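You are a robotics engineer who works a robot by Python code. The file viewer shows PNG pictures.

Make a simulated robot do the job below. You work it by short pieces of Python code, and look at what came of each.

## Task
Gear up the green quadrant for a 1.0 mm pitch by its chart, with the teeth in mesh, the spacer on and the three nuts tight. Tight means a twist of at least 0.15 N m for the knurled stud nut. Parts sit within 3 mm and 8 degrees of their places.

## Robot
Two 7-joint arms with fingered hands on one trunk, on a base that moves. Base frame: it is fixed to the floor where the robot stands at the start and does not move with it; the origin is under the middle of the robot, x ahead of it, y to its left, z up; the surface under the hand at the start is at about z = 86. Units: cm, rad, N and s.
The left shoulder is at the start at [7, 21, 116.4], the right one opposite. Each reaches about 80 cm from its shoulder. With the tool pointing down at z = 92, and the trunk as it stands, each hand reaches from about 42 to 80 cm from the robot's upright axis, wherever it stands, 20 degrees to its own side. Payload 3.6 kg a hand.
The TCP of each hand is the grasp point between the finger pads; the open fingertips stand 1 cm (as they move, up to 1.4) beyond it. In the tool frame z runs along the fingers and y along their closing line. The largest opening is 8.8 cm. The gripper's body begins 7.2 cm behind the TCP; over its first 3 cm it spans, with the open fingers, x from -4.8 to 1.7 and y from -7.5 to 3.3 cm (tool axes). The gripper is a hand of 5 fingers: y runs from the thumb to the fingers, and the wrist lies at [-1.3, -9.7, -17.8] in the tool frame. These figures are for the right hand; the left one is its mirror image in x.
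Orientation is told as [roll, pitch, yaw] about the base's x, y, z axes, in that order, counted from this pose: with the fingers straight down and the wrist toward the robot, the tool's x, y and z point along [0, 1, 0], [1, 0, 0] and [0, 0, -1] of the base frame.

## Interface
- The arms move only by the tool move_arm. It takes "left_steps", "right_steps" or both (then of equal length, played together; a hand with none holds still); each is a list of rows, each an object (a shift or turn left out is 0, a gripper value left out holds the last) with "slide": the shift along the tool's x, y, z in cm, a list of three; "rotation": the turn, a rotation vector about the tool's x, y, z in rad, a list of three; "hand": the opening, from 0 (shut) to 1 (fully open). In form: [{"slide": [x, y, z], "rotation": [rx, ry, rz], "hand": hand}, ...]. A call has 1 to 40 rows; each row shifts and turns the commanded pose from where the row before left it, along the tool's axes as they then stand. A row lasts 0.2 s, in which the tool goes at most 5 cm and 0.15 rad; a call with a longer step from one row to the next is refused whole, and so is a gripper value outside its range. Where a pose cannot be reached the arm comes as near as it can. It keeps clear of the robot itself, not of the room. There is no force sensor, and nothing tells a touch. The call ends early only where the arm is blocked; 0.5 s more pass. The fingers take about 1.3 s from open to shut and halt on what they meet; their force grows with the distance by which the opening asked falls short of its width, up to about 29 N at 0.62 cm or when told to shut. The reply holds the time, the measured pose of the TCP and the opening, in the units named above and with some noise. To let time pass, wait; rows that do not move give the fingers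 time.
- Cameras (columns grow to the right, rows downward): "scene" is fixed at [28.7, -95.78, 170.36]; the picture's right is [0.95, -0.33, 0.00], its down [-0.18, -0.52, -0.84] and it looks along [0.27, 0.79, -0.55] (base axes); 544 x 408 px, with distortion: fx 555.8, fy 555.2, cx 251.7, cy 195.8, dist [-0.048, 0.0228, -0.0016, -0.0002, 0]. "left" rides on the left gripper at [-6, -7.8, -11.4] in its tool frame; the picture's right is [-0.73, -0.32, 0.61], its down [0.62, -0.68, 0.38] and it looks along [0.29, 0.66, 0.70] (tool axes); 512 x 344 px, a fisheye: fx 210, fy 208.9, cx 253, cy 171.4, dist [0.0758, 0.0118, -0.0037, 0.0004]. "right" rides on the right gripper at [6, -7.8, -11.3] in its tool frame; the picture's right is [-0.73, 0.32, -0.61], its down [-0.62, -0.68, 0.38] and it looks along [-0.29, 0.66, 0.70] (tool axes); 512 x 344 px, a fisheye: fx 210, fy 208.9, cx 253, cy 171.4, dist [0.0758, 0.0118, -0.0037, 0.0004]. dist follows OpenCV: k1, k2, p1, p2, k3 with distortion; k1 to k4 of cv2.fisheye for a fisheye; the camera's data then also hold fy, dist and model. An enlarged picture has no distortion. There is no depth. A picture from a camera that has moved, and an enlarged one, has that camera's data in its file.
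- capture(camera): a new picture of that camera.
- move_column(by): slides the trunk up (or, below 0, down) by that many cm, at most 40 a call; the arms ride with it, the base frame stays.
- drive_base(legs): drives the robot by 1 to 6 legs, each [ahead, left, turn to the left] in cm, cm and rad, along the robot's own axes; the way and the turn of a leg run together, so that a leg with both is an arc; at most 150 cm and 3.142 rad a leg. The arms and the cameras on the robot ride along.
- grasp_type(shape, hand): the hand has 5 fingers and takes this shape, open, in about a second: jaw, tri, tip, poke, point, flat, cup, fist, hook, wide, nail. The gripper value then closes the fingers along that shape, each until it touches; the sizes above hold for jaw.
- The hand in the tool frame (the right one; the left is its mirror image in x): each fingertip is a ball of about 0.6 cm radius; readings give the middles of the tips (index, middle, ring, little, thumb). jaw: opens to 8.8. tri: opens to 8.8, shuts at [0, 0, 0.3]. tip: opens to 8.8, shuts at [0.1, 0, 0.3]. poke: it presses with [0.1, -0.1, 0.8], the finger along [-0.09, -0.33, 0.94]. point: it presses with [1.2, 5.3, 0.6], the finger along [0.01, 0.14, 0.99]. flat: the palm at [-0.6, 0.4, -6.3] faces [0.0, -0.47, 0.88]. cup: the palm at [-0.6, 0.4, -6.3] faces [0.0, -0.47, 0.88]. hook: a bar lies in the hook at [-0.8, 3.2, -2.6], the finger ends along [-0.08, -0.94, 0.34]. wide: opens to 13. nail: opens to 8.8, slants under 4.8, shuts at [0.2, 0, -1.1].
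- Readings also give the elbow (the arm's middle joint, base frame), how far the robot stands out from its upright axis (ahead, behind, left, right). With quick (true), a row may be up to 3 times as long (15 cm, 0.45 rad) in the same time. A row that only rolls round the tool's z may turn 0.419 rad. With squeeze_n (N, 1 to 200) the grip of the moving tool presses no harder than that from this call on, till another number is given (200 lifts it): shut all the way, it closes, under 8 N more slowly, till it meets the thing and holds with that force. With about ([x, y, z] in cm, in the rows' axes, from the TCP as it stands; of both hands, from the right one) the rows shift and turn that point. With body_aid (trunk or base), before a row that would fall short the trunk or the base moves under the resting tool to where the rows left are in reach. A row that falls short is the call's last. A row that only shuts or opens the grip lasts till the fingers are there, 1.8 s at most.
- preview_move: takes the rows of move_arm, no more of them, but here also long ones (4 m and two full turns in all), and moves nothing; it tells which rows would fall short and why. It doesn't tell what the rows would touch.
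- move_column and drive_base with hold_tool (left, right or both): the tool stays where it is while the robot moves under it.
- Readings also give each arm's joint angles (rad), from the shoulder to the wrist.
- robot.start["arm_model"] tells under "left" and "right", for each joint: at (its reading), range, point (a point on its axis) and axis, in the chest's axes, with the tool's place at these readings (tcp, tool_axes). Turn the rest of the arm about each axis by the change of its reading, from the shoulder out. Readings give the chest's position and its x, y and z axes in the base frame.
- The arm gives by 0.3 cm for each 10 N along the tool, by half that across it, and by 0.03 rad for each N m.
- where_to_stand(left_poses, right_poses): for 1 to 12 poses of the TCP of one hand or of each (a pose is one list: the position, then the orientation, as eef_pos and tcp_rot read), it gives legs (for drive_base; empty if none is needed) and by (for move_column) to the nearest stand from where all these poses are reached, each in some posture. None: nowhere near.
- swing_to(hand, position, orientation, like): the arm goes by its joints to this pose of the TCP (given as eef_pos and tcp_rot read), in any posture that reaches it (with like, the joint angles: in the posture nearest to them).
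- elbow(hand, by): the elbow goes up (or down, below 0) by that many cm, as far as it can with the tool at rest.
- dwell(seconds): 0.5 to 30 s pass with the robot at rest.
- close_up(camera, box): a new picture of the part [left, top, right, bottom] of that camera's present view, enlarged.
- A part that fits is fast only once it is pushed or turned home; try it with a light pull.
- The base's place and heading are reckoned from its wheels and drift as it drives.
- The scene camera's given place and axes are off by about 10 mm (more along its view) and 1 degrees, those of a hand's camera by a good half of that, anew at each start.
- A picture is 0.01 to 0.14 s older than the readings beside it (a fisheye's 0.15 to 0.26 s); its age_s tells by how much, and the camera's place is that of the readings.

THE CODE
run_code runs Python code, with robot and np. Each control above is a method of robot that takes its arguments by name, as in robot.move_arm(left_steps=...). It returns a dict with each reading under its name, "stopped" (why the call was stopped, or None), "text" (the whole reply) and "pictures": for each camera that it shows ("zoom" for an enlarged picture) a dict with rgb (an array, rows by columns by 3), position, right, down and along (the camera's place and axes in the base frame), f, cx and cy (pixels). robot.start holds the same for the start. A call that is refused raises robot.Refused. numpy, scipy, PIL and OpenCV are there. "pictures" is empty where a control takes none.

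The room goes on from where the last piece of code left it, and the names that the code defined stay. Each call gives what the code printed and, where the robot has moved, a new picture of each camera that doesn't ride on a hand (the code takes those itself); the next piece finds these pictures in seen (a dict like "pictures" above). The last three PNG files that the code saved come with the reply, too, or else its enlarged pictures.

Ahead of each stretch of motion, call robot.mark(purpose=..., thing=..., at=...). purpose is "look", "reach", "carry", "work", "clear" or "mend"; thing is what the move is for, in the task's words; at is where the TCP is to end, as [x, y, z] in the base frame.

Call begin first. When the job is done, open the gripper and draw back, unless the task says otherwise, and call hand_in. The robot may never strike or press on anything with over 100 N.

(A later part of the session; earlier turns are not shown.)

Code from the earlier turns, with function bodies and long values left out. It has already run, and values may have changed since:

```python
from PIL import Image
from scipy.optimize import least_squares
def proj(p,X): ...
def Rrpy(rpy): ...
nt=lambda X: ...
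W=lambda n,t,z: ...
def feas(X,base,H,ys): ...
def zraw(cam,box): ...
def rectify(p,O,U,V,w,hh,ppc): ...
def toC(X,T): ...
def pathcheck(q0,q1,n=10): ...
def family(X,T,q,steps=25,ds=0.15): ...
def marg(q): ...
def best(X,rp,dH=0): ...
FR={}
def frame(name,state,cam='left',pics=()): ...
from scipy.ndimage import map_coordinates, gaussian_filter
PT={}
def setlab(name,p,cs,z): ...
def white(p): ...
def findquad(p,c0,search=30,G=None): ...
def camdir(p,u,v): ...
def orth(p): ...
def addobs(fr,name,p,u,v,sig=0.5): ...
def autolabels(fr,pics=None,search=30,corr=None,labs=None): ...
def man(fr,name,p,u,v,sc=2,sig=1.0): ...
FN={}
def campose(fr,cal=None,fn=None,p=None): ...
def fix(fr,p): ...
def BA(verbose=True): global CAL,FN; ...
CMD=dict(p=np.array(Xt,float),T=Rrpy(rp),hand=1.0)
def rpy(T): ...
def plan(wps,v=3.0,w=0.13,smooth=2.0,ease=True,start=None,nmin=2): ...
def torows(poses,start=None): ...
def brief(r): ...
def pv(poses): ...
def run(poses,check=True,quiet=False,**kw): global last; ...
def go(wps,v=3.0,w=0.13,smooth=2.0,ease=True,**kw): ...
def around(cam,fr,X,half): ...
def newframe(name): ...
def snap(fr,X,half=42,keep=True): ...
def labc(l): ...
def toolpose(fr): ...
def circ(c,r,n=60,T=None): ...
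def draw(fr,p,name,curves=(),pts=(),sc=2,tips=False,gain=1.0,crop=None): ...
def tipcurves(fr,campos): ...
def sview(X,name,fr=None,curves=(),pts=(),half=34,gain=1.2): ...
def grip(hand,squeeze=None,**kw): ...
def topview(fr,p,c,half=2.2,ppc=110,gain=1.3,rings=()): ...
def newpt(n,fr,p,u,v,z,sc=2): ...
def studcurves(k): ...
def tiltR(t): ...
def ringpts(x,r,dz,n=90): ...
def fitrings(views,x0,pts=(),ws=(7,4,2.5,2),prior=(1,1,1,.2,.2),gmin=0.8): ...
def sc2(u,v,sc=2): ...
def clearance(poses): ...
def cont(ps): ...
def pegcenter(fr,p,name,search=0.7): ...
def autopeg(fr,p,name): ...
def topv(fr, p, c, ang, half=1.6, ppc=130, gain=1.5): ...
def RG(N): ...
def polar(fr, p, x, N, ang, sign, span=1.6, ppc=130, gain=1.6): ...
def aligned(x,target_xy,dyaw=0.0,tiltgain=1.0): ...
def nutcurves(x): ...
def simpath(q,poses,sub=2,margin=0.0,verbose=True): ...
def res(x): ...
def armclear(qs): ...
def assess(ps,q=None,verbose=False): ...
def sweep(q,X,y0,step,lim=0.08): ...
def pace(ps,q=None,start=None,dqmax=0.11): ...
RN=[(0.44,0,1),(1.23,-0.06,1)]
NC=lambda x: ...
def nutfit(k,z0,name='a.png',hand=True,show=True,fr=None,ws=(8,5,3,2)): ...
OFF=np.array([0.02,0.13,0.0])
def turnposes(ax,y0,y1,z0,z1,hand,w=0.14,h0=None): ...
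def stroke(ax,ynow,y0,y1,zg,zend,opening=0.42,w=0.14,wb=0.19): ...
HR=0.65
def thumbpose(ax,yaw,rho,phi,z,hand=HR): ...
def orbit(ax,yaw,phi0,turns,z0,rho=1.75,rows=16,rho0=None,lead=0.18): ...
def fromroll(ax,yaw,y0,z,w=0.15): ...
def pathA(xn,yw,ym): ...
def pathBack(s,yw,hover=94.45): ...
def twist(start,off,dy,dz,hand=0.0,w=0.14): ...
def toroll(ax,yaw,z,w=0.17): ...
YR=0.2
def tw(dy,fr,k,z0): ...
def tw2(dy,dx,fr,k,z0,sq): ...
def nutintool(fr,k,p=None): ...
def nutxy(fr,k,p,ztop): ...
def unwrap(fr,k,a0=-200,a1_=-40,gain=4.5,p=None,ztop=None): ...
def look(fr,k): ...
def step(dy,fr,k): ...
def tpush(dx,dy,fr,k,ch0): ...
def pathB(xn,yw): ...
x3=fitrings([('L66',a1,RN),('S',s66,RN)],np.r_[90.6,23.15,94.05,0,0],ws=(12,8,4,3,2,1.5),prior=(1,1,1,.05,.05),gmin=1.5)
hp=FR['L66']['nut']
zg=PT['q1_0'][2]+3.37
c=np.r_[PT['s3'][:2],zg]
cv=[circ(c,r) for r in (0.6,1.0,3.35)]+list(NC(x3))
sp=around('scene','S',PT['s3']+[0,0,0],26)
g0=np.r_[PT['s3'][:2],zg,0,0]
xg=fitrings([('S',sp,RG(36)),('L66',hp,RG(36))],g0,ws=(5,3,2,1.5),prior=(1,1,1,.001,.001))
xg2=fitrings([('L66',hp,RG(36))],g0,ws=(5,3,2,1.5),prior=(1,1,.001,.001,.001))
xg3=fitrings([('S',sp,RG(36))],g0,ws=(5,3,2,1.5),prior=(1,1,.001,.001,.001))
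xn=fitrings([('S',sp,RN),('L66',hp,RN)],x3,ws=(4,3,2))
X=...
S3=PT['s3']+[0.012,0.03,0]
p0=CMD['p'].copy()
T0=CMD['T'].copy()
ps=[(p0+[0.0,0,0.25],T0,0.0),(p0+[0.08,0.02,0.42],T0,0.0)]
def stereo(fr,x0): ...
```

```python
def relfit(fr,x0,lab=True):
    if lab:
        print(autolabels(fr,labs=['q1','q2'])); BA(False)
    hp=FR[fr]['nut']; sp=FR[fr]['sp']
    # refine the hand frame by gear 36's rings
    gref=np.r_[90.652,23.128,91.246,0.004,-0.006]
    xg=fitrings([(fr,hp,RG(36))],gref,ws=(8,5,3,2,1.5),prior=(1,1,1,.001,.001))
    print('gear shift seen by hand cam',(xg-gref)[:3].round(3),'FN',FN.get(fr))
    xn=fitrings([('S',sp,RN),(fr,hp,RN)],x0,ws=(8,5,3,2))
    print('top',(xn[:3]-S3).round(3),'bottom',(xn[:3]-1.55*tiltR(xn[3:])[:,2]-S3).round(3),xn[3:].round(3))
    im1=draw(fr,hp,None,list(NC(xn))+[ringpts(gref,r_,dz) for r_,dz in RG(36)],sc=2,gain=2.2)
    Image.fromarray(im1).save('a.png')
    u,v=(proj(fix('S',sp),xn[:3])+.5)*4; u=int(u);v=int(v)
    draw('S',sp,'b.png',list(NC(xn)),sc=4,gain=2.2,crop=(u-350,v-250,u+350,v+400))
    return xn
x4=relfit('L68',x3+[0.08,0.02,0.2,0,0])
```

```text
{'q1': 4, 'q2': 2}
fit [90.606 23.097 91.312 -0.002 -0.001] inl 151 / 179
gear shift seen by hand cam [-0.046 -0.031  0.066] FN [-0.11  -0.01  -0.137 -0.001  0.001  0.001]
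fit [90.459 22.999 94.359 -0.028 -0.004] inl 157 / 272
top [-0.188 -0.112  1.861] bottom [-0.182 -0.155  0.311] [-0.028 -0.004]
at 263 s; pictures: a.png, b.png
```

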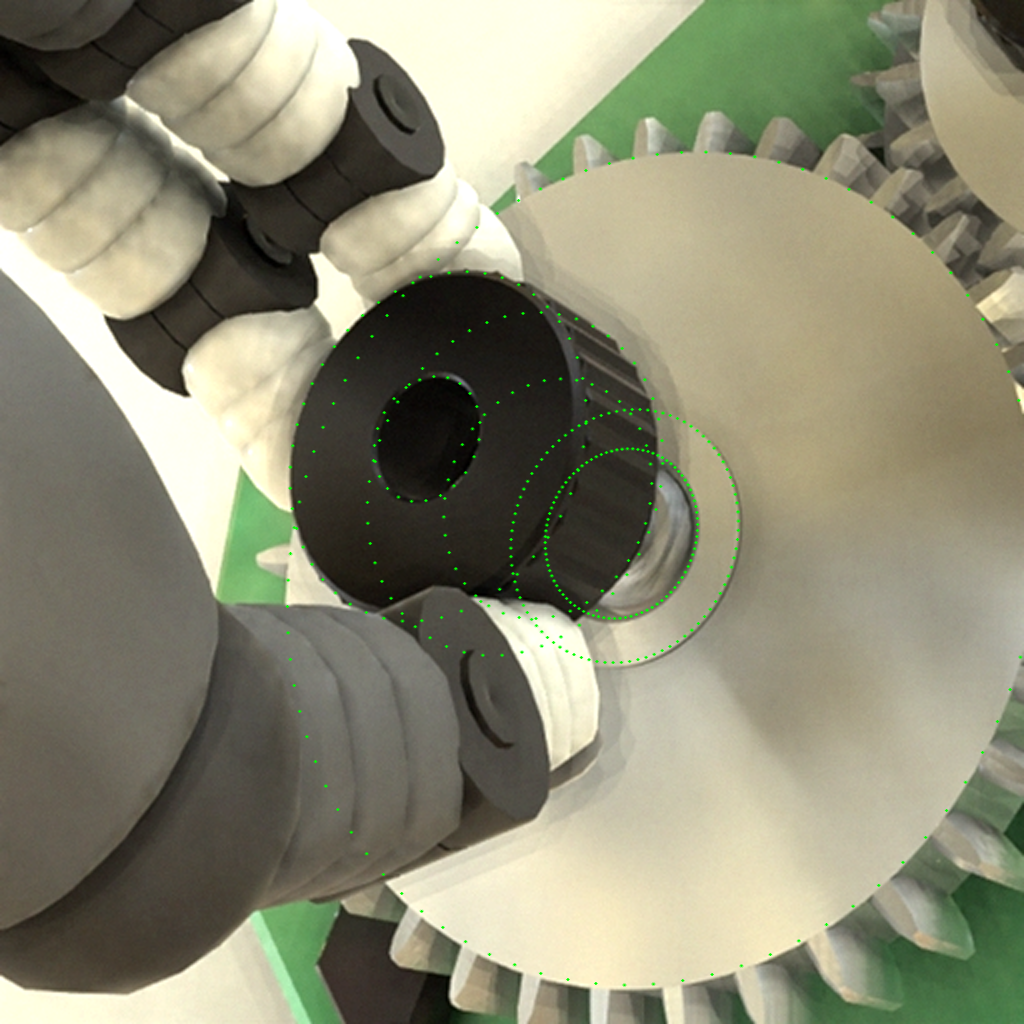

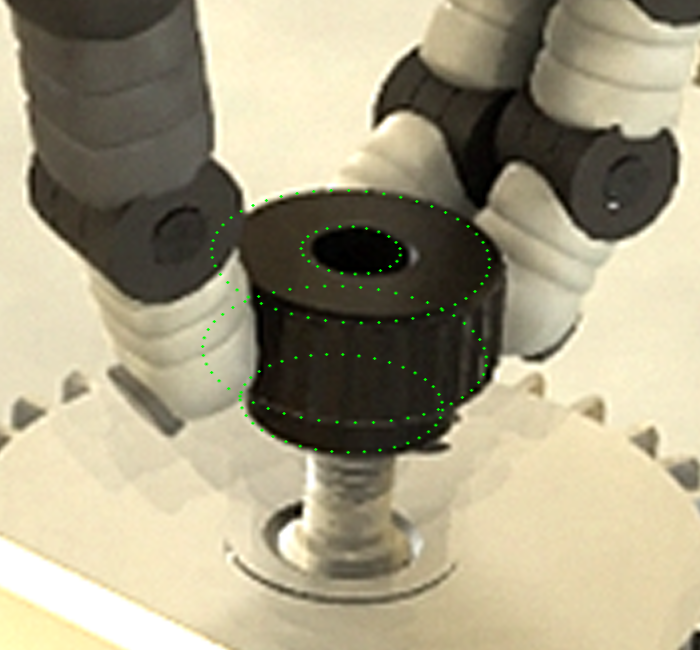

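```python
def raytri(A):
    M=np.zeros((3,3));b=np.zeros(3)
    for C,X in A:
        d=(X-C)/np.linalg.norm(X-C); Pm=np.eye(3)-np.outer(d,d); M+=Pm; b+=Pm@C
    X0=np.linalg.solve(M,b)
    return X0,[np.linalg.norm(np.cross(X0-C,(X-C)/np.linalg.norm(X-C))) for C,X in A]
def rel2(fr,x0,sp=None):
    hp=FR[fr]['nut']; sp=sp or FR[fr]['sp']; gref=np.r_[90.652,23.128,91.246,0.004,-0.006]
    Cs=fix('S',sp)['position']; Ch=fix(fr,hp)['position']
    gh=fitrings([(fr,hp,RG(36))],gref,ws=(8,5,3,2,1.5),prior=(1,1,1,.0003,.0003))
    gs=fitrings([('S',sp,RG(36))],gref,ws=(4,3,2,1.5),prior=(1,1,.001,.0003,.0003))
    nh=fitrings([(fr,hp,RN)],x0,ws=(12,8,5,3,2),prior=(1,1,1,.05,.05))
    ns=fitrings([('S',sp,RN)],np.r_[x0[:3],nh[3:]],ws=(8,5,3,2),prior=(1,1,.001,.0003,.0003),gmin=1.5)
    out=[]
    for name,sh in (('raw',np.zeros(3)),('gearcorr',gref[:3]-gh[:3])):
        G,eg=raytri([(Cs,gs[:3]),(Ch+sh,gh[:3]+sh)]); N,en=raytri([(Cs,ns[:3]),(Ch+sh,nh[:3]+sh)])
        print(name,'gear',G.round(3),np.round(eg,3),'nut',N.round(3),np.round(en,3),'rel',(N-G).round(3),'tilt',nh[3:].round(3)); out.append(N-G)
    print('hand only rel',(nh[:3]-gh[:3]).round(3))
    return nh,ns,gh,gs
o68=rel2('L68',x3+[0.08,0.02,0.2,0,0])
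o66=rel2('L66',x3,sp=sp)
```

```text
fit [90.609 23.1   91.308  0.004 -0.006] inl 148 / 180
fit [90.666 23.139 91.246  0.004 -0.006] inl 142 / 192
fit [90.412 22.951 94.44  -0.039 -0.006] inl 105 / 154
fit [90.617 23.11  94.26  -0.039 -0.006] inl 137 / 167
raw gear [90.642 23.121 91.258] [0.013 0.013] nut [90.526 23.024 94.31 ] [0.045 0.045] rel [-0.117 -0.097  3.052] tilt [-0.039 -0.006]
gearcorr gear [90.652 23.122 91.257] [0.005 0.005] nut [90.526 23.011 94.319] [0.039 0.039] rel [-0.126 -0.111  3.061] tilt [-0.039 -0.006]
hand only rel [-0.197 -0.149  3.132]
fit [90.635 23.127 91.289  0.004 -0.006] inl 115 / 129
fit [90.662 23.137 91.246  0.004 -0.006] inl 134 / 183
fit [90.441 23.    94.273 -0.016 -0.003] inl 103 / 131
fit [90.563 23.107 94.06  -0.016 -0.003] inl 145 / 158
raw gear [90.662 23.151 91.237] [0.006 0.006] nut [90.567 23.133 94.043] [0.009 0.009] rel [-0.095 -0.018  2.806] tilt [-0.016 -0.003]
gearcorr gear [90.651 23.123 91.255] [0.003 0.003] nut [90.549 23.094 94.068] [0.008 0.008] rel [-0.103 -0.029  2.813] tilt [-0.016 -0.003]
hand only rel [-0.193 -0.128  2.984]
at 263 s; pictures: none, as the robot has not moved
```

```python
stereo('L69',x3)
print(autolabels('L69',labs=['q1','q2'])); BA(False); print(FN['L69'], FR['L69']['nut'].get('age_s'))
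o69=rel2('L69',x3+[0.08,0.02,0.2,0,0])
nh,ns,gh,gs=o69
draw('L69',FR['L69']['nut'],'a.png',list(NC(nh))+[ringpts(gh,r_,dz) for r_,dz in RG(36)],sc=2,gain=2.2)
spz=around('scene','S',PT['s3']+[0,0,0.3],13)
draw('S',spz,'b.png',list(NC(ns))+[circ(S3-[0,0,0.3],0.4),circ(S3-[0,0,0.8],0.4)],sc=2,gain=2.2)
```

```text
{'q1': 4, 'q2': 2}
[-0.103 -0.008 -0.128 -0.001  0.001  0.001] 0.196
fit [90.613 23.11  91.313  0.004 -0.006] inl 147 / 180
fit [90.665 23.145 91.246  0.004 -0.006] inl 148 / 200
fit [90.423 22.969 94.43  -0.037 -0.007] inl 103 / 157
fit [90.621 23.121 94.26  -0.037 -0.007] inl 137 / 164
raw gear [90.649 23.137 91.251] [0.011 0.011] nut [90.531 23.036 94.309] [0.045 0.045] rel [-0.118 -0.101  3.058] tilt [-0.037 -0.007]
gearcorr gear [90.649 23.12  91.263] [0.003 0.003] nut [90.52  23.002 94.332] [0.039 0.039] rel [-0.129 -0.118  3.069] tilt [-0.037 -0.007]
hand only rel [-0.19  -0.141  3.117]
at 263 s; pictures: a.png, b.png
```

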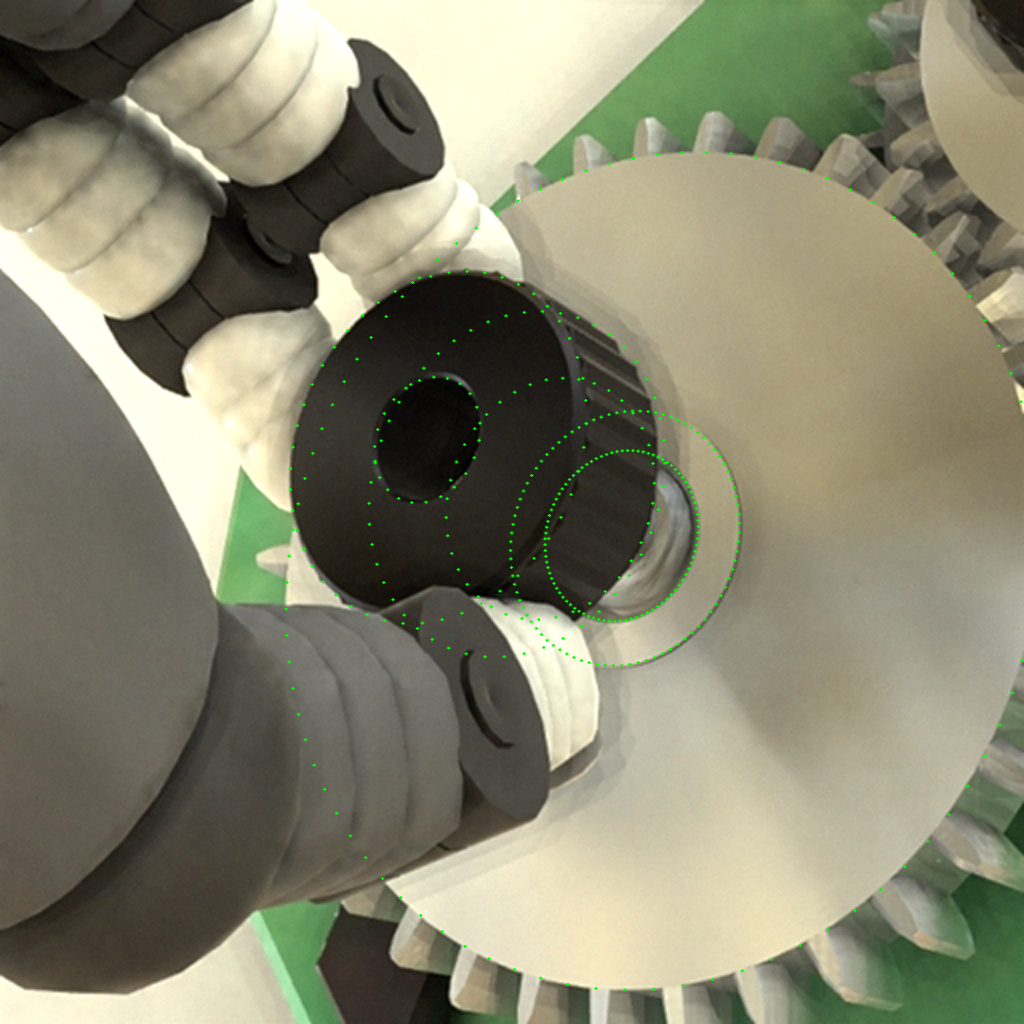

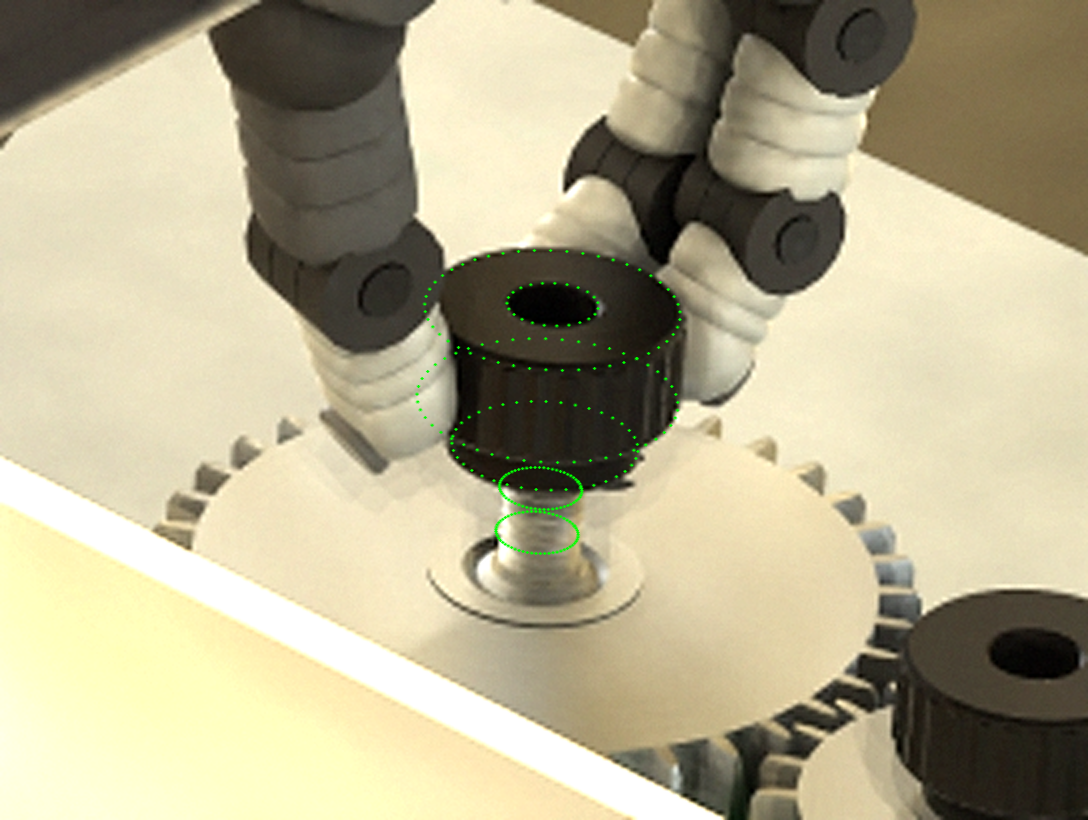

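```python
last=robot.dwell(seconds=0.5); brief(last)
stereo('L70',x3)
print(autolabels('L70',labs=['q1','q2'])); BA(False); print(FN['L70'], FR['L70']['nut'].get('age_s'))
o70=rel2('L70',x3+[0.08,0.02,0.2,0,0])
nh,ns,gh,gs=o70
draw('L70',FR['L70']['nut'],'a.png',list(NC(nh))+[ringpts(gh,r_,dz) for r_,dz in RG(36)],sc=2,gain=2.2)
```

```text
t 263.4 stop None pos [90.39, 23.49, 94.07] err [ 0.01  0.06 -0.02] rot [-0.07, 0.012, 0.298] w 1.52 
 q [0.271, 0.853, -0.408, 1.37, 0.648, -0.803, 0.548] elb [52.16, 23.81, 118.31] chest [37.08, -19.52, 138.0] 
 tips [[-0.73, 1.53, 0.33], [0.79, 1.16, 0.26], [0.09, -1.53, 0.37]]
{'q1': 4, 'q2': 2}
[-0.066 -0.039 -0.013 -0.001  0.     0.   ] 0.206
fit [90.626 23.125 91.294  0.004 -0.006] inl 147 / 182
fit [90.671 23.149 91.246  0.004 -0.006] inl 141 / 189
fit [90.471 22.977 94.508 -0.036 -0.011] inl 103 / 151
fit [90.649 23.14  94.26  -0.036 -0.011] inl 140 / 161
raw gear [90.655 23.143 91.25 ] [0.012 0.012] nut [90.611 23.11  94.277] [0.022 0.022] rel [-0.045 -0.032  3.027] tilt [-0.036 -0.011]
gearcorr gear [90.649 23.117 91.267] [0.005 0.005] nut [90.595 23.07  94.303] [0.018 0.018] rel [-0.054 -0.047  3.036] tilt [-0.036 -0.011]
hand only rel [-0.154 -0.148  3.214]
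at 263 s; pictures: scene, a.png
```

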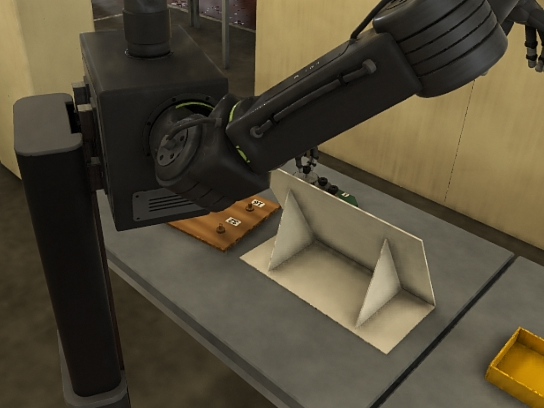

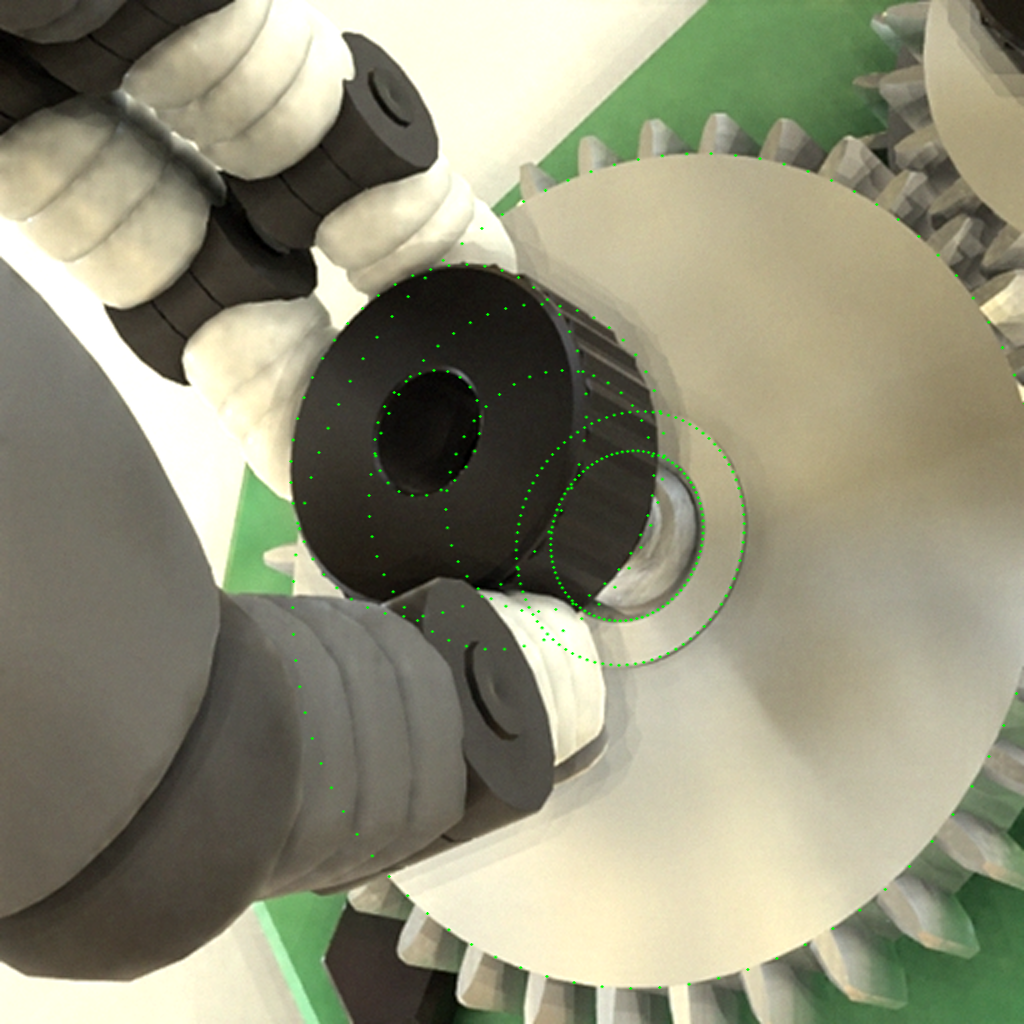

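```python
def edgepts(fr,p,x,r_,dz,a0,a1,w=6,n=40):
    pc=fix(fr,p); G=gaussian_filter(np.log(p['rgb'].astype(float).mean(2)+8),0.7)
    cam=pc['position']-x[:3]; ac=np.arctan2(cam[1],cam[0]); A=ac+np.radians(np.linspace(a0,a1,n))
    R=tiltR(x[3:5]); P=lambda A,r:x[:3]+(np.stack([r*np.cos(A),r*np.sin(A),0*A+dz],1))@R.T
    q=proj(pc,P(A,r_)); t=proj(pc,P(A+.01,r_))-q; nn=np.stack([t[:,1],-t[:,0]],1); nn/=np.linalg.norm(nn,axis=1)[:,None]
    nn*=np.sign((nn*(proj(pc,P(A,r_+.05))-q)).sum(1))[:,None]
    ts=np.arange(-w,w+.01,.2); Q=q[:,None]+ts[None,:,None]*nn[:,None]
    v=map_coordinates(p['rgb'].astype(float).mean(2),[Q[...,1],Q[...,0]],order=3,mode='nearest'); v=gaussian_filter(v,(0,3)); g=np.diff(v,axis=1); j=g.argmax(1)
    ok=(j>0)&(j<g.shape[1]-1)&(g.max(1)>0.3)
    return pc,A[ok],r_,dz,(q+(ts[j]+.1)[:,None]*nn)[ok],nn[ok]
def nutfull(fr,x0,spz,sh=np.zeros(3)):
    hp=FR[fr]['nut']; x=np.r_[x0[:5],0,0,0]
    for w in (6,3,2):
        E=[edgepts(fr,hp,x,1.23,-0.06,90,250,w),edgepts(fr,hp,x,1.26,-1.05,-15,70,w),edgepts(fr,hp,x,0.44,0,-180,180,w),
           edgepts('S',spz,x,1.23,-0.06,90,215,w),edgepts('S',spz,x,0.9,-1.55,-75,60,w),edgepts('S',spz,x,0.44,0,-180,180,w),edgepts('S',spz,x,1.26,-1.05,50,85,w,10)]
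        def res(x):
            R=tiltR(x[3:5]); o=[]
            for k,(pc,A,r_,dz,e,nn) in enumerate(E):
                r=r_+(x[5] if r_>1 else (x[6] if r_<.5 else x[7]))
                X=x[:3]+np.stack([r*np.cos(A),r*np.sin(A),0*A+dz],1)@R.T
                o.append(((proj(pc,X-(sh if k<3 else 0))-e)*nn).sum(1))
            return np.concatenate(o+[x[5:]/0.005])
        s=least_squares(res,x,loss='cauchy',f_scale=0.6); x=s.x
    e=res(x); print('inl',(np.abs(e)<.7).sum(),len(e),[len(k[1]) for k in E],x.round(3))
    print('top',(x[:3]-SG).round(3),'bottom',(x[:3]-1.55*tiltR(x[3:5])[:,2]-SG).round(3),'tilt',x[3:5].round(3))
    return x[:5]
SG=np.array([90.652,23.128,PT['s3'][2]])
spz=around('scene','S',PT['s3']+[0,0,0.3],20)
x5=nutfull('L70',np.r_[90.61,23.11,94.28,-0.03,-0.01],spz)
x5b=nutfull('L70',np.r_[90.61,23.11,94.28,-0.0,-0.0],FR['L70']['sp'])
draw('L70',FR['L70']['nut'],'a.png',list(NC(x5)),sc=2,gain=2.2)
draw('S',spz,'b.png',list(NC(x5))+[circ(SG-[0,0,0.3],0.4),circ(SG-[0,0,0.8],0.4)],sc=4,gain=2.2,crop=(700,350,1500,1150))
```

```text
inl 206 251 [40, 40, 38, 40, 40, 40, 10] [90.595 23.095 94.288 -0.002 -0.02   0.001 -0.007  0.035]
top [-0.057 -0.033  1.801] bottom [-0.027 -0.036  0.251] tilt [-0.002 -0.02 ]
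inl 204 251 [40, 40, 38, 40, 40, 40, 10] [90.602 23.105 94.271 -0.004 -0.021  0.002 -0.007  0.038]
top [-0.05  -0.023  1.784] bottom [-0.017 -0.029  0.235] tilt [-0.004 -0.021]
at 263 s; pictures: a.png, b.png
```

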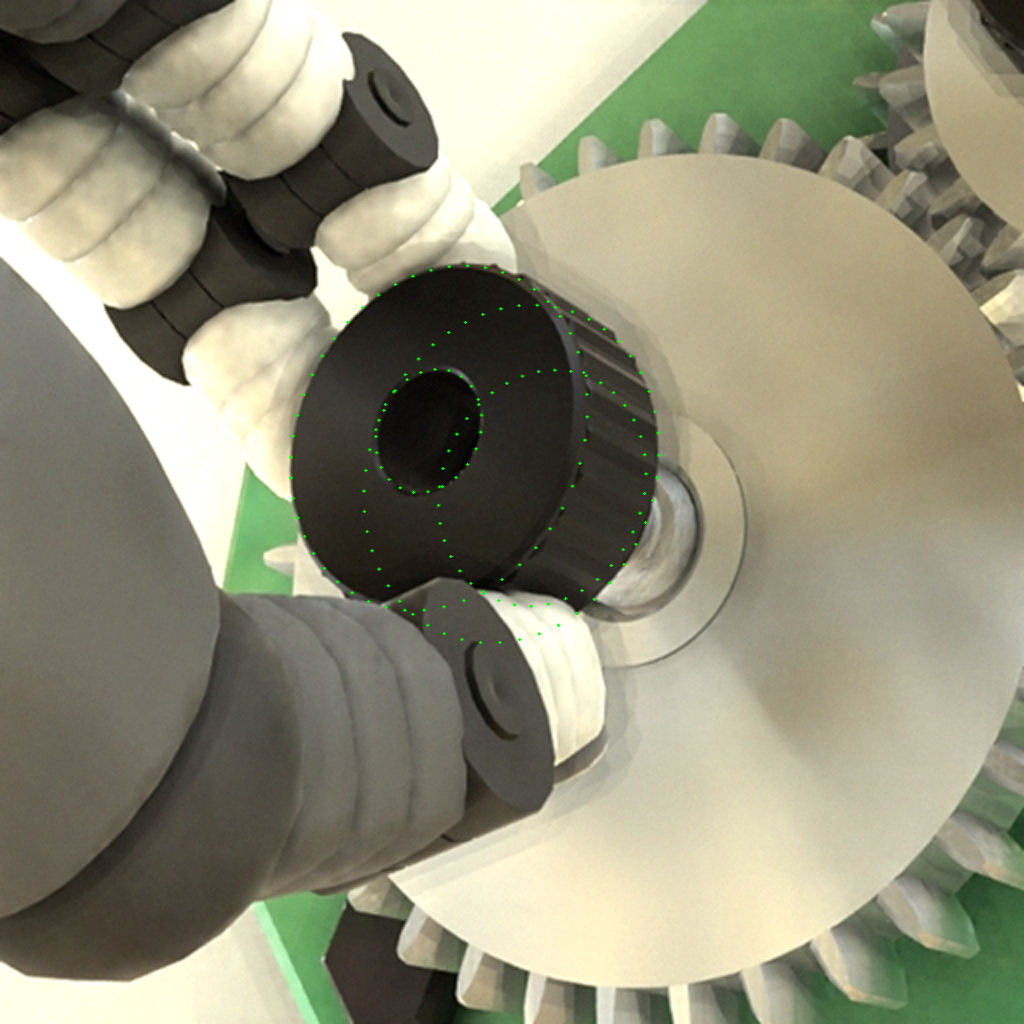

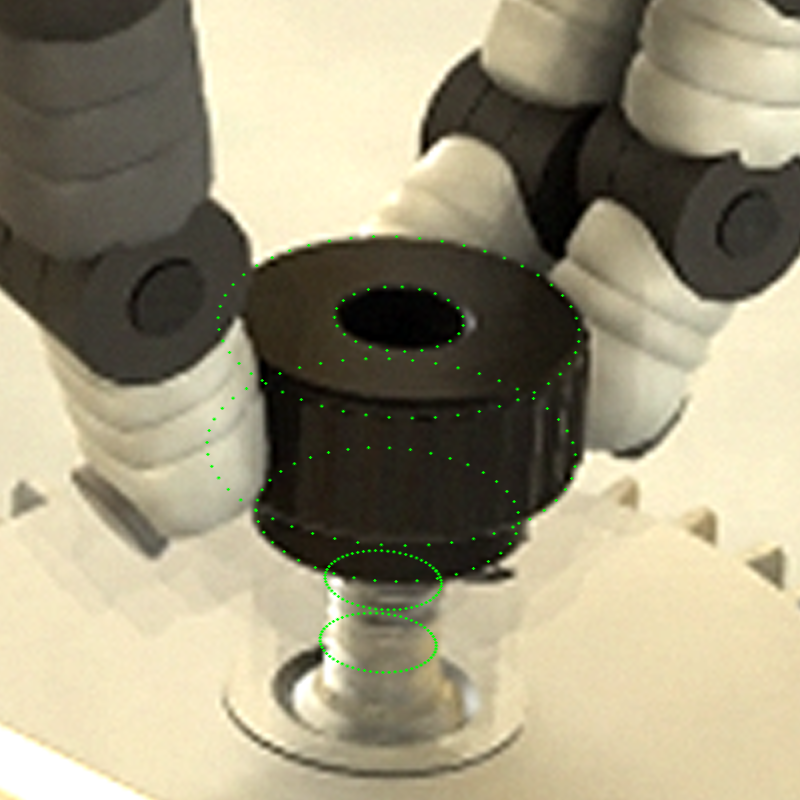

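```python
xm=(x5+x5b)/2
p,T=aligned(xm,SG+[-0.003,-0.005,0],0.0,0.8)
print(p-CMD['p'],rpy(T))
robot.mark(purpose='carry',thing='third nut onto stud 3',at=list((p-[0,0,0.98]).round(2)))
r=run([(p-[0,0,0.08],T,0.0),(p-[0,0,0.2],T,0.0),(p-[0,0,0.38],T,0.0),(p-[0,0,0.58],T,0.0)])
newframe('L71'); x=nutfit('s3',93.8,fr='L71')
```

```text
[0.048 0.023 0.004] [-0.064  0.03   0.3  ]
t 264.7 stop None pos [90.47, 23.44, 93.49] err [ 0.04 -0.01 -0.03] rot [-0.062, 0.028, 0.299] w 1.41 
 q [0.288, 0.84, -0.421, 1.342, 0.646, -0.808, 0.532] elb [52.26, 23.21, 118.16] chest [37.09, -19.51, 138.0] 
 tips [[-0.73, 1.53, 0.33], [0.79, 1.16, 0.26], [0.05, -1.56, 0.26]]
fit [90.671 23.108 93.693  0.015 -0.   ] inl 143 / 157
nut top above stud tip 1.206  gap to seat 0.883
at 265 s; pictures: scene, a.png
```

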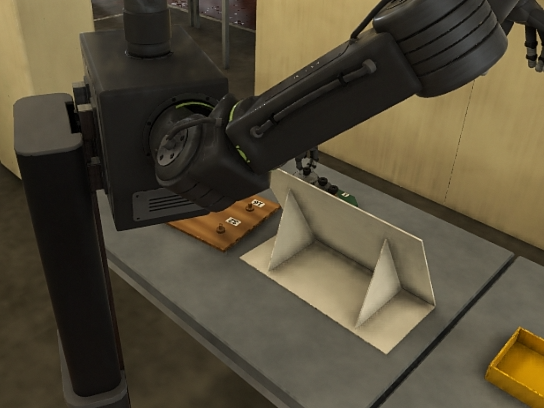

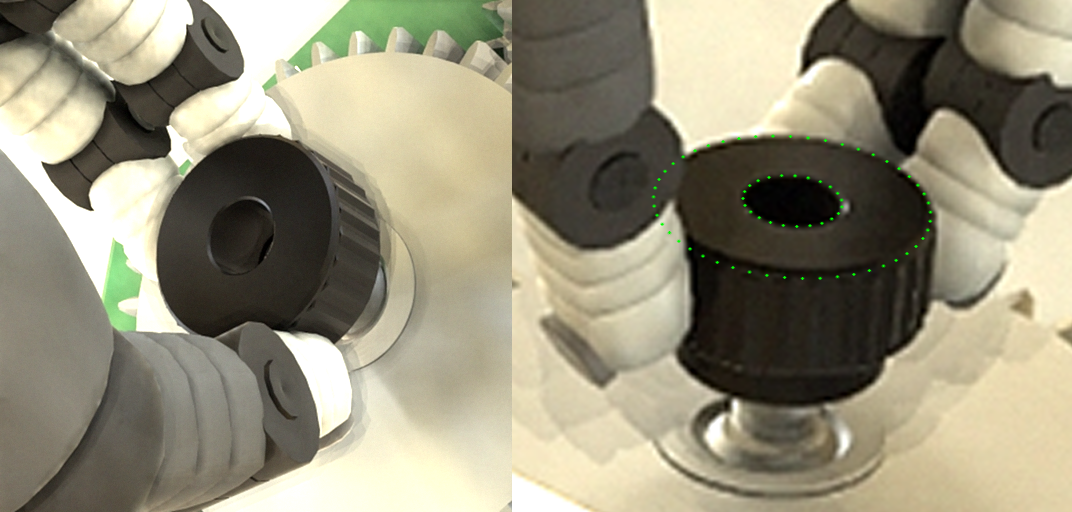

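```python
p=CMD['p'].copy();T=CMD['T'].copy()
ps=[(p-[0,0,0.2],T,0.0),(p-[0,0,0.38],T,0.0)]
ps+=twist(cont(ps),[-0.33,0.03,-0.2],-1.25,-0.04)
assess(ps); print(pv(ps)[:200])
robot.mark(purpose='work',thing='start the third nut on the thread of stud 3',at=list(ps[-1][0].round(2)))
r=run(ps)
newframe('L72'); x=nutfit('s3',93.42,fr='L72')
```

```text
n 12 hand (np.float64(12.9), 2, 0) arm (11.6, 11, 0, 1.0) max dq 0.27@5 margin 0.18@11 end [ 0.85  0.63 -0.56  0.33  1.56 -1.24 -1.63] [ 65.  18. 123.]
every row is in reach
t 267.7 stop None pos [91.02, 23.46, 93.02] err [ 0.23  0.08 -0.08] rot [-0.068, 0.025, -0.951] w 1.41 
 q [0.826, 0.649, -0.538, 0.391, 1.55, -1.241, -1.6] elb [64.02, 18.45, 122.86] chest [37.15, -19.62, 138.14] 
 tips [[-0.76, 1.68, 0.32], [0.7, 1.12, 0.33], [-0.01, -1.43, 0.29]]
fit [90.655 23.108 93.425  0.019 -0.024] inl 150 / 160
nut top above stud tip 0.938  gap to seat 0.615
at 268 s; pictures: scene, a.png
```

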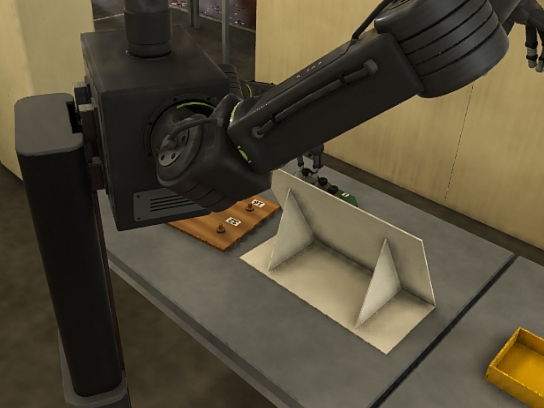

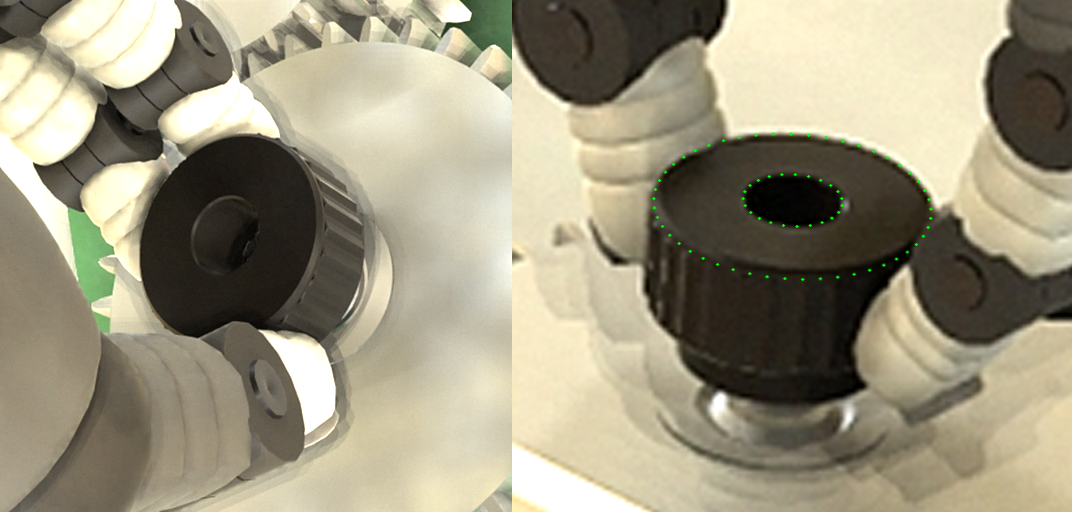

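```python
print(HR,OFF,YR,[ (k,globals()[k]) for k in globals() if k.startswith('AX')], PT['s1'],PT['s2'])
AX3=SG[:2]-[0.10,0.035]
YR=0.2
ps1=toroll(AX3,YR,93.15,w=0.135); ps2=orbit(AX3,YR,YR+np.pi,2.0,93.15,rho=1.22,rho0=2.2,rows=14,lead=0.08)
ps=ps1+ps2
o=assess(ps); print(len(ps1),len(ps2)); print(pv(ps)[:200])
for p,T,h in ps1:
    th=p+T@np.array([0.03,-(0.62+4.36*h),0.3]); ix=p+T@np.array([-0.7,(0.62+4.36*h),0.3]); md=p+T@np.array([0.8,(0.62+4.36*h),0.3])
    print(round(h,2),rpy(T).round(2),'thumb r %.2f z %.2f'%(np.linalg.norm(th[:2]-AX3),th[2]),'idx r %.2f'%np.linalg.norm(ix[:2]-AX3),'to nut2 %.2f %.2f'%(np.linalg.norm(ix[:2]-PT['s2'][:2]),np.linalg.norm(md[:2]-PT['s2'][:2])),'z',ix[2].round(2))
```

```text
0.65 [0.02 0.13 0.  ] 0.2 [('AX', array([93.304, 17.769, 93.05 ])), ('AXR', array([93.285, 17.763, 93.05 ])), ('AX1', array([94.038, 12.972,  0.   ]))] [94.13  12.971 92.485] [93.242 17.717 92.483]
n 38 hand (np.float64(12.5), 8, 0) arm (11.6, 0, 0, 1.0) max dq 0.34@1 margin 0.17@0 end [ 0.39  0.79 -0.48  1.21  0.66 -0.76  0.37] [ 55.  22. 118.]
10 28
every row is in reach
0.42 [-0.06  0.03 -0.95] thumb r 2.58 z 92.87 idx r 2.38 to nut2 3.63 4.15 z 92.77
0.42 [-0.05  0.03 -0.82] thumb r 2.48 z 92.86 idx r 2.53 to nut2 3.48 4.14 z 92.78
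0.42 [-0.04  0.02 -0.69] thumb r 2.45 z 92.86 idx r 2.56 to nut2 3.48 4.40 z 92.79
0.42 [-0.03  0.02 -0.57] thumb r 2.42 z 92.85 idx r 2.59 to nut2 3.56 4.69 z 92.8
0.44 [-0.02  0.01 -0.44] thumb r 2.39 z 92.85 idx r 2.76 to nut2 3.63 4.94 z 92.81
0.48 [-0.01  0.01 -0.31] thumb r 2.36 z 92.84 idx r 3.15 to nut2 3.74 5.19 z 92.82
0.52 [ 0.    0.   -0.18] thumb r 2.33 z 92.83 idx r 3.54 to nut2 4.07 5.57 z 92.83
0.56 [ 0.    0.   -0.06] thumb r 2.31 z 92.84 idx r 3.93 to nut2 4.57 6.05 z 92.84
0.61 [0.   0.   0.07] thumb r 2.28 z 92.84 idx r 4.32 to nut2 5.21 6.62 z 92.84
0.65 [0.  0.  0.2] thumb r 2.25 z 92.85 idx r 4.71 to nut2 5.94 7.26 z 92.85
at 268 s; pictures: scene
```

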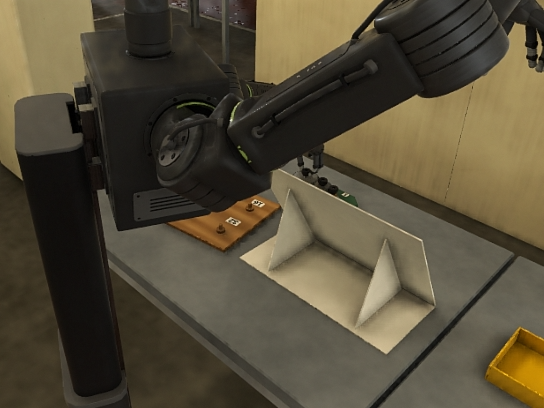

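```python
ps=toroll(AX3,YR,93.15,w=0.12)+ps2
print(len(ps))
robot.mark(purpose='work',thing='run the third nut down stud 3',at=list(ps[-1][0].round(2)))
r=run(ps)
newframe('L73'); x=nutfit('s3',93.3,fr='L73')
```

```text
39
t 277.1 stop None pos [92.65, 23.49, 92.95] err [-0.1  -0.02 -0.04] rot [0.0, -0.001, 0.197] w 5.83 
 q [0.38, 0.796, -0.48, 1.23, 0.656, -0.757, 0.38] elb [54.46, 22.35, 118.17] chest [37.04, -19.64, 138.19] 
 tips [[-0.63, 3.44, 0.39], [0.76, 3.47, 0.31], [0.08, -3.76, 0.2]]
fit [90.66  23.108 93.316  0.031 -0.007] inl 133 / 150
nut top above stud tip 0.829  gap to seat 0.507
at 277 s; pictures: scene, a.png
```

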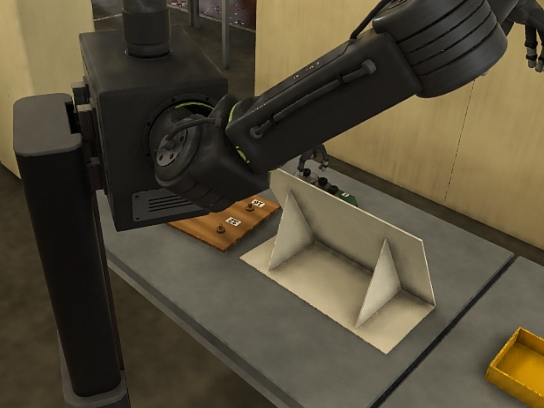

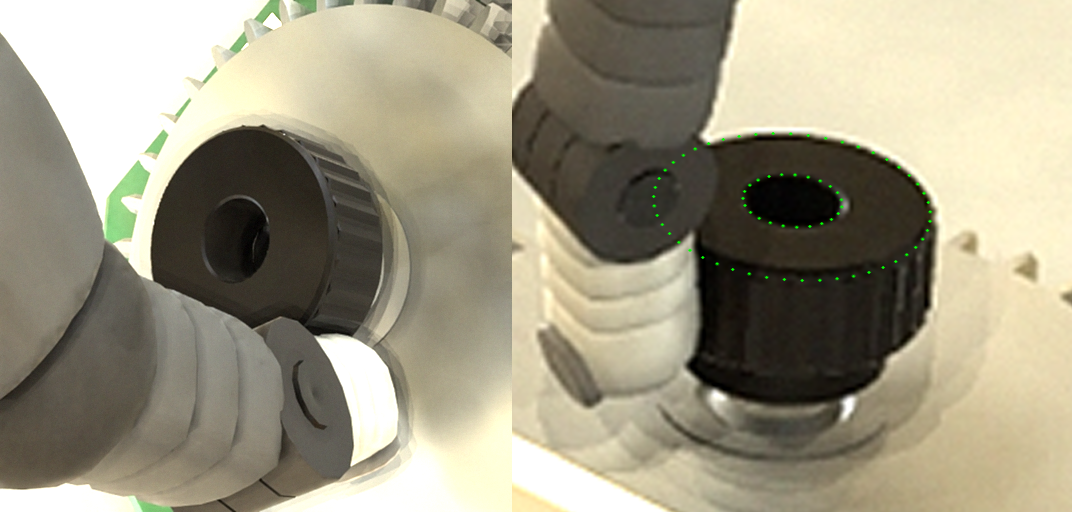

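```python
ps=orbit(AX3,YR,YR+np.pi,3.0,92.99,rho=1.2,lead=0.035,rows=13)
r=run(ps)
newframe('L74'); x=nutfit('s3',93.13,fr='L74')
```

```text
t 285.5 stop None pos [92.57, 23.42, 92.89] err [-0.2  -0.09  0.01] rot [0.0, -0.001, 0.199] w 5.94 
 q [0.386, 0.803, -0.497, 1.23, 0.658, -0.75, 0.394] elb [54.42, 22.09, 118.28] chest [37.06, -19.69, 138.2] 
 tips [[-0.63, 3.44, 0.39], [0.76, 3.47, 0.31], [-0.15, -3.8, 0.18]]
fit [90.658 23.108 93.093  0.031 -0.003] inl 133 / 160
nut top above stud tip 0.606  gap to seat 0.284
at 286 s; pictures: scene, a.png
```

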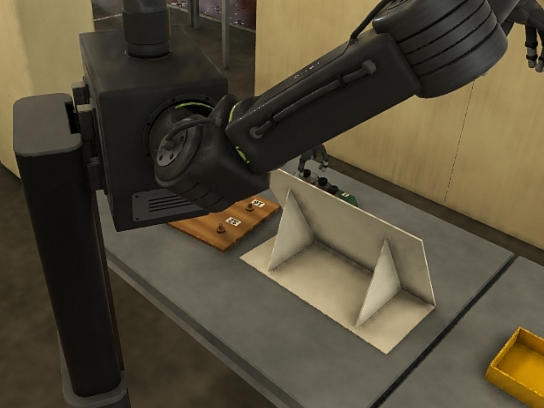

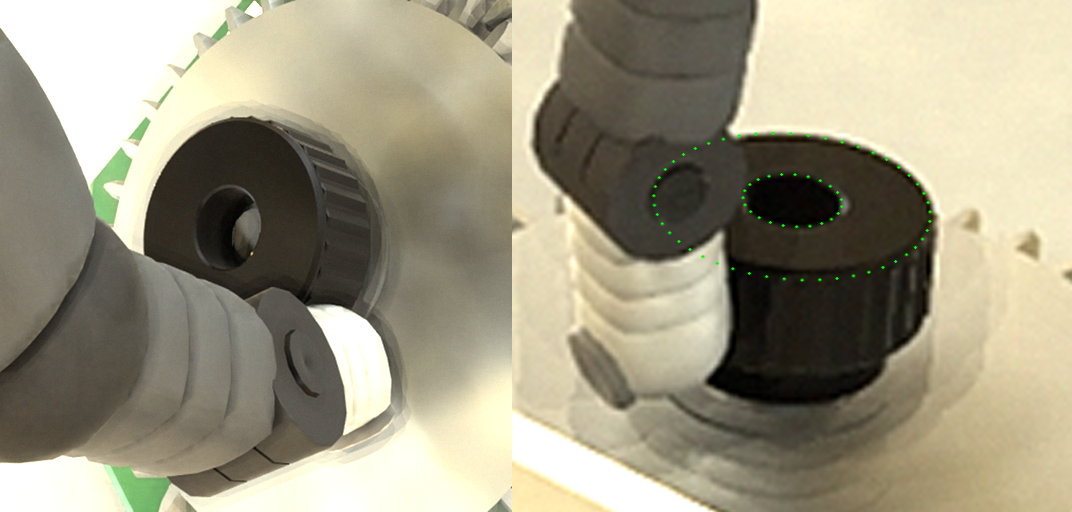

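```python
ps=orbit(AX3,YR,YR+np.pi,2.0,92.885,rho=1.2,lead=0.02,rows=13)
r=run(ps)
newframe('L75'); x=nutfit('s3',92.95,fr='L75')
for k in ('s1','s2'): nutfit(k,92.94,show=False)
```

```text
t 292.0 stop None pos [92.54, 23.54, 92.69] err [-0.23  0.03 -0.16] rot [0.0, 0.001, 0.199] w 6.06 
 q [0.38, 0.799, -0.489, 1.232, 0.654, -0.754, 0.389] elb [54.47, 22.32, 118.19] chest [37.06, -19.62, 138.2] 
 tips [[-0.63, 3.44, 0.39], [0.76, 3.47, 0.31], [0.28, -3.68, 0.26]]
fit [90.666 23.108 92.956  0.026 -0.011] inl 123 / 149
nut top above stud tip 0.469  gap to seat 0.147
fit [94.129 12.971 92.939  0.023 -0.008] inl 134 / 166
nut top above stud tip 0.455  gap to seat 0.130
fit [93.297 17.717 92.908  0.03  -0.003] inl 139 / 173
nut top above stud tip 0.425  gap to seat 0.099
at 292 s; pictures: scene, a.png
```

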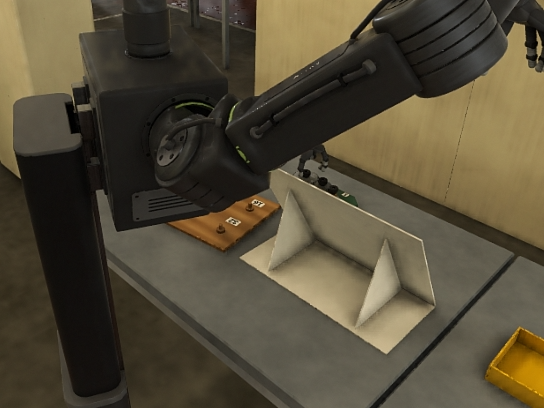

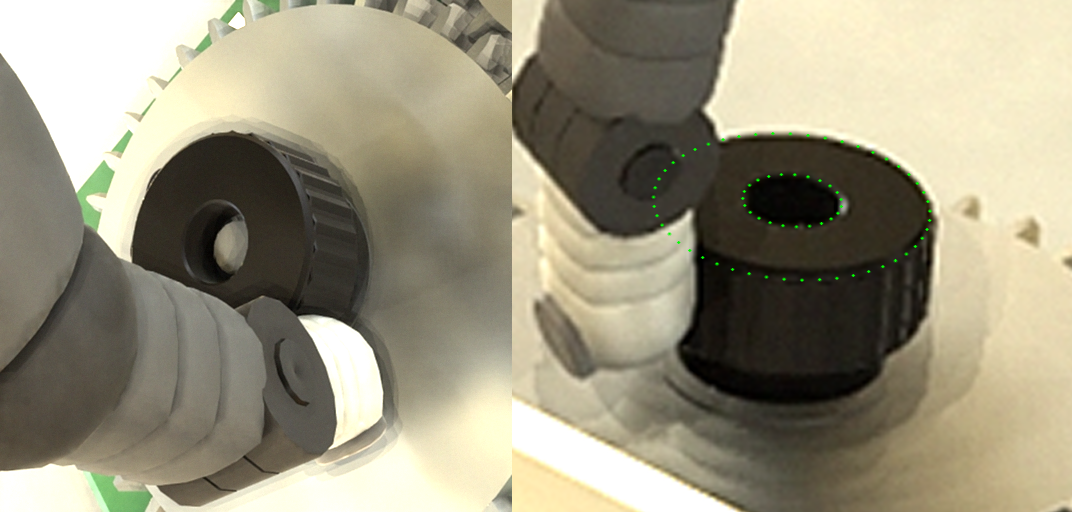

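```python
ps=orbit(AX3,YR,YR+np.pi,1.0,92.87,rho=1.2,lead=0.0,rows=14)
r=run(ps)
newframe('L76'); x=nutfit('s3',92.95,fr='L76')
```

```text
t 296.4 stop None pos [92.73, 23.72, 92.65] err [-0.04  0.21 -0.22] rot [0.0, 0.001, 0.199] w 6.05 
 q [0.401, 0.81, -0.522, 1.21, 0.679, -0.735, 0.387] elb [54.33, 22.78, 118.68] chest [37.05, -19.67, 138.19] 
 tips [[-0.63, 3.44, 0.39], [0.76, 3.47, 0.31], [0.08, -3.99, 0.16]]
fit [90.665 23.108 92.988  0.023 -0.015] inl 127 / 151
nut top above stud tip 0.501  gap to seat 0.178
at 297 s; pictures: scene, a.png
```

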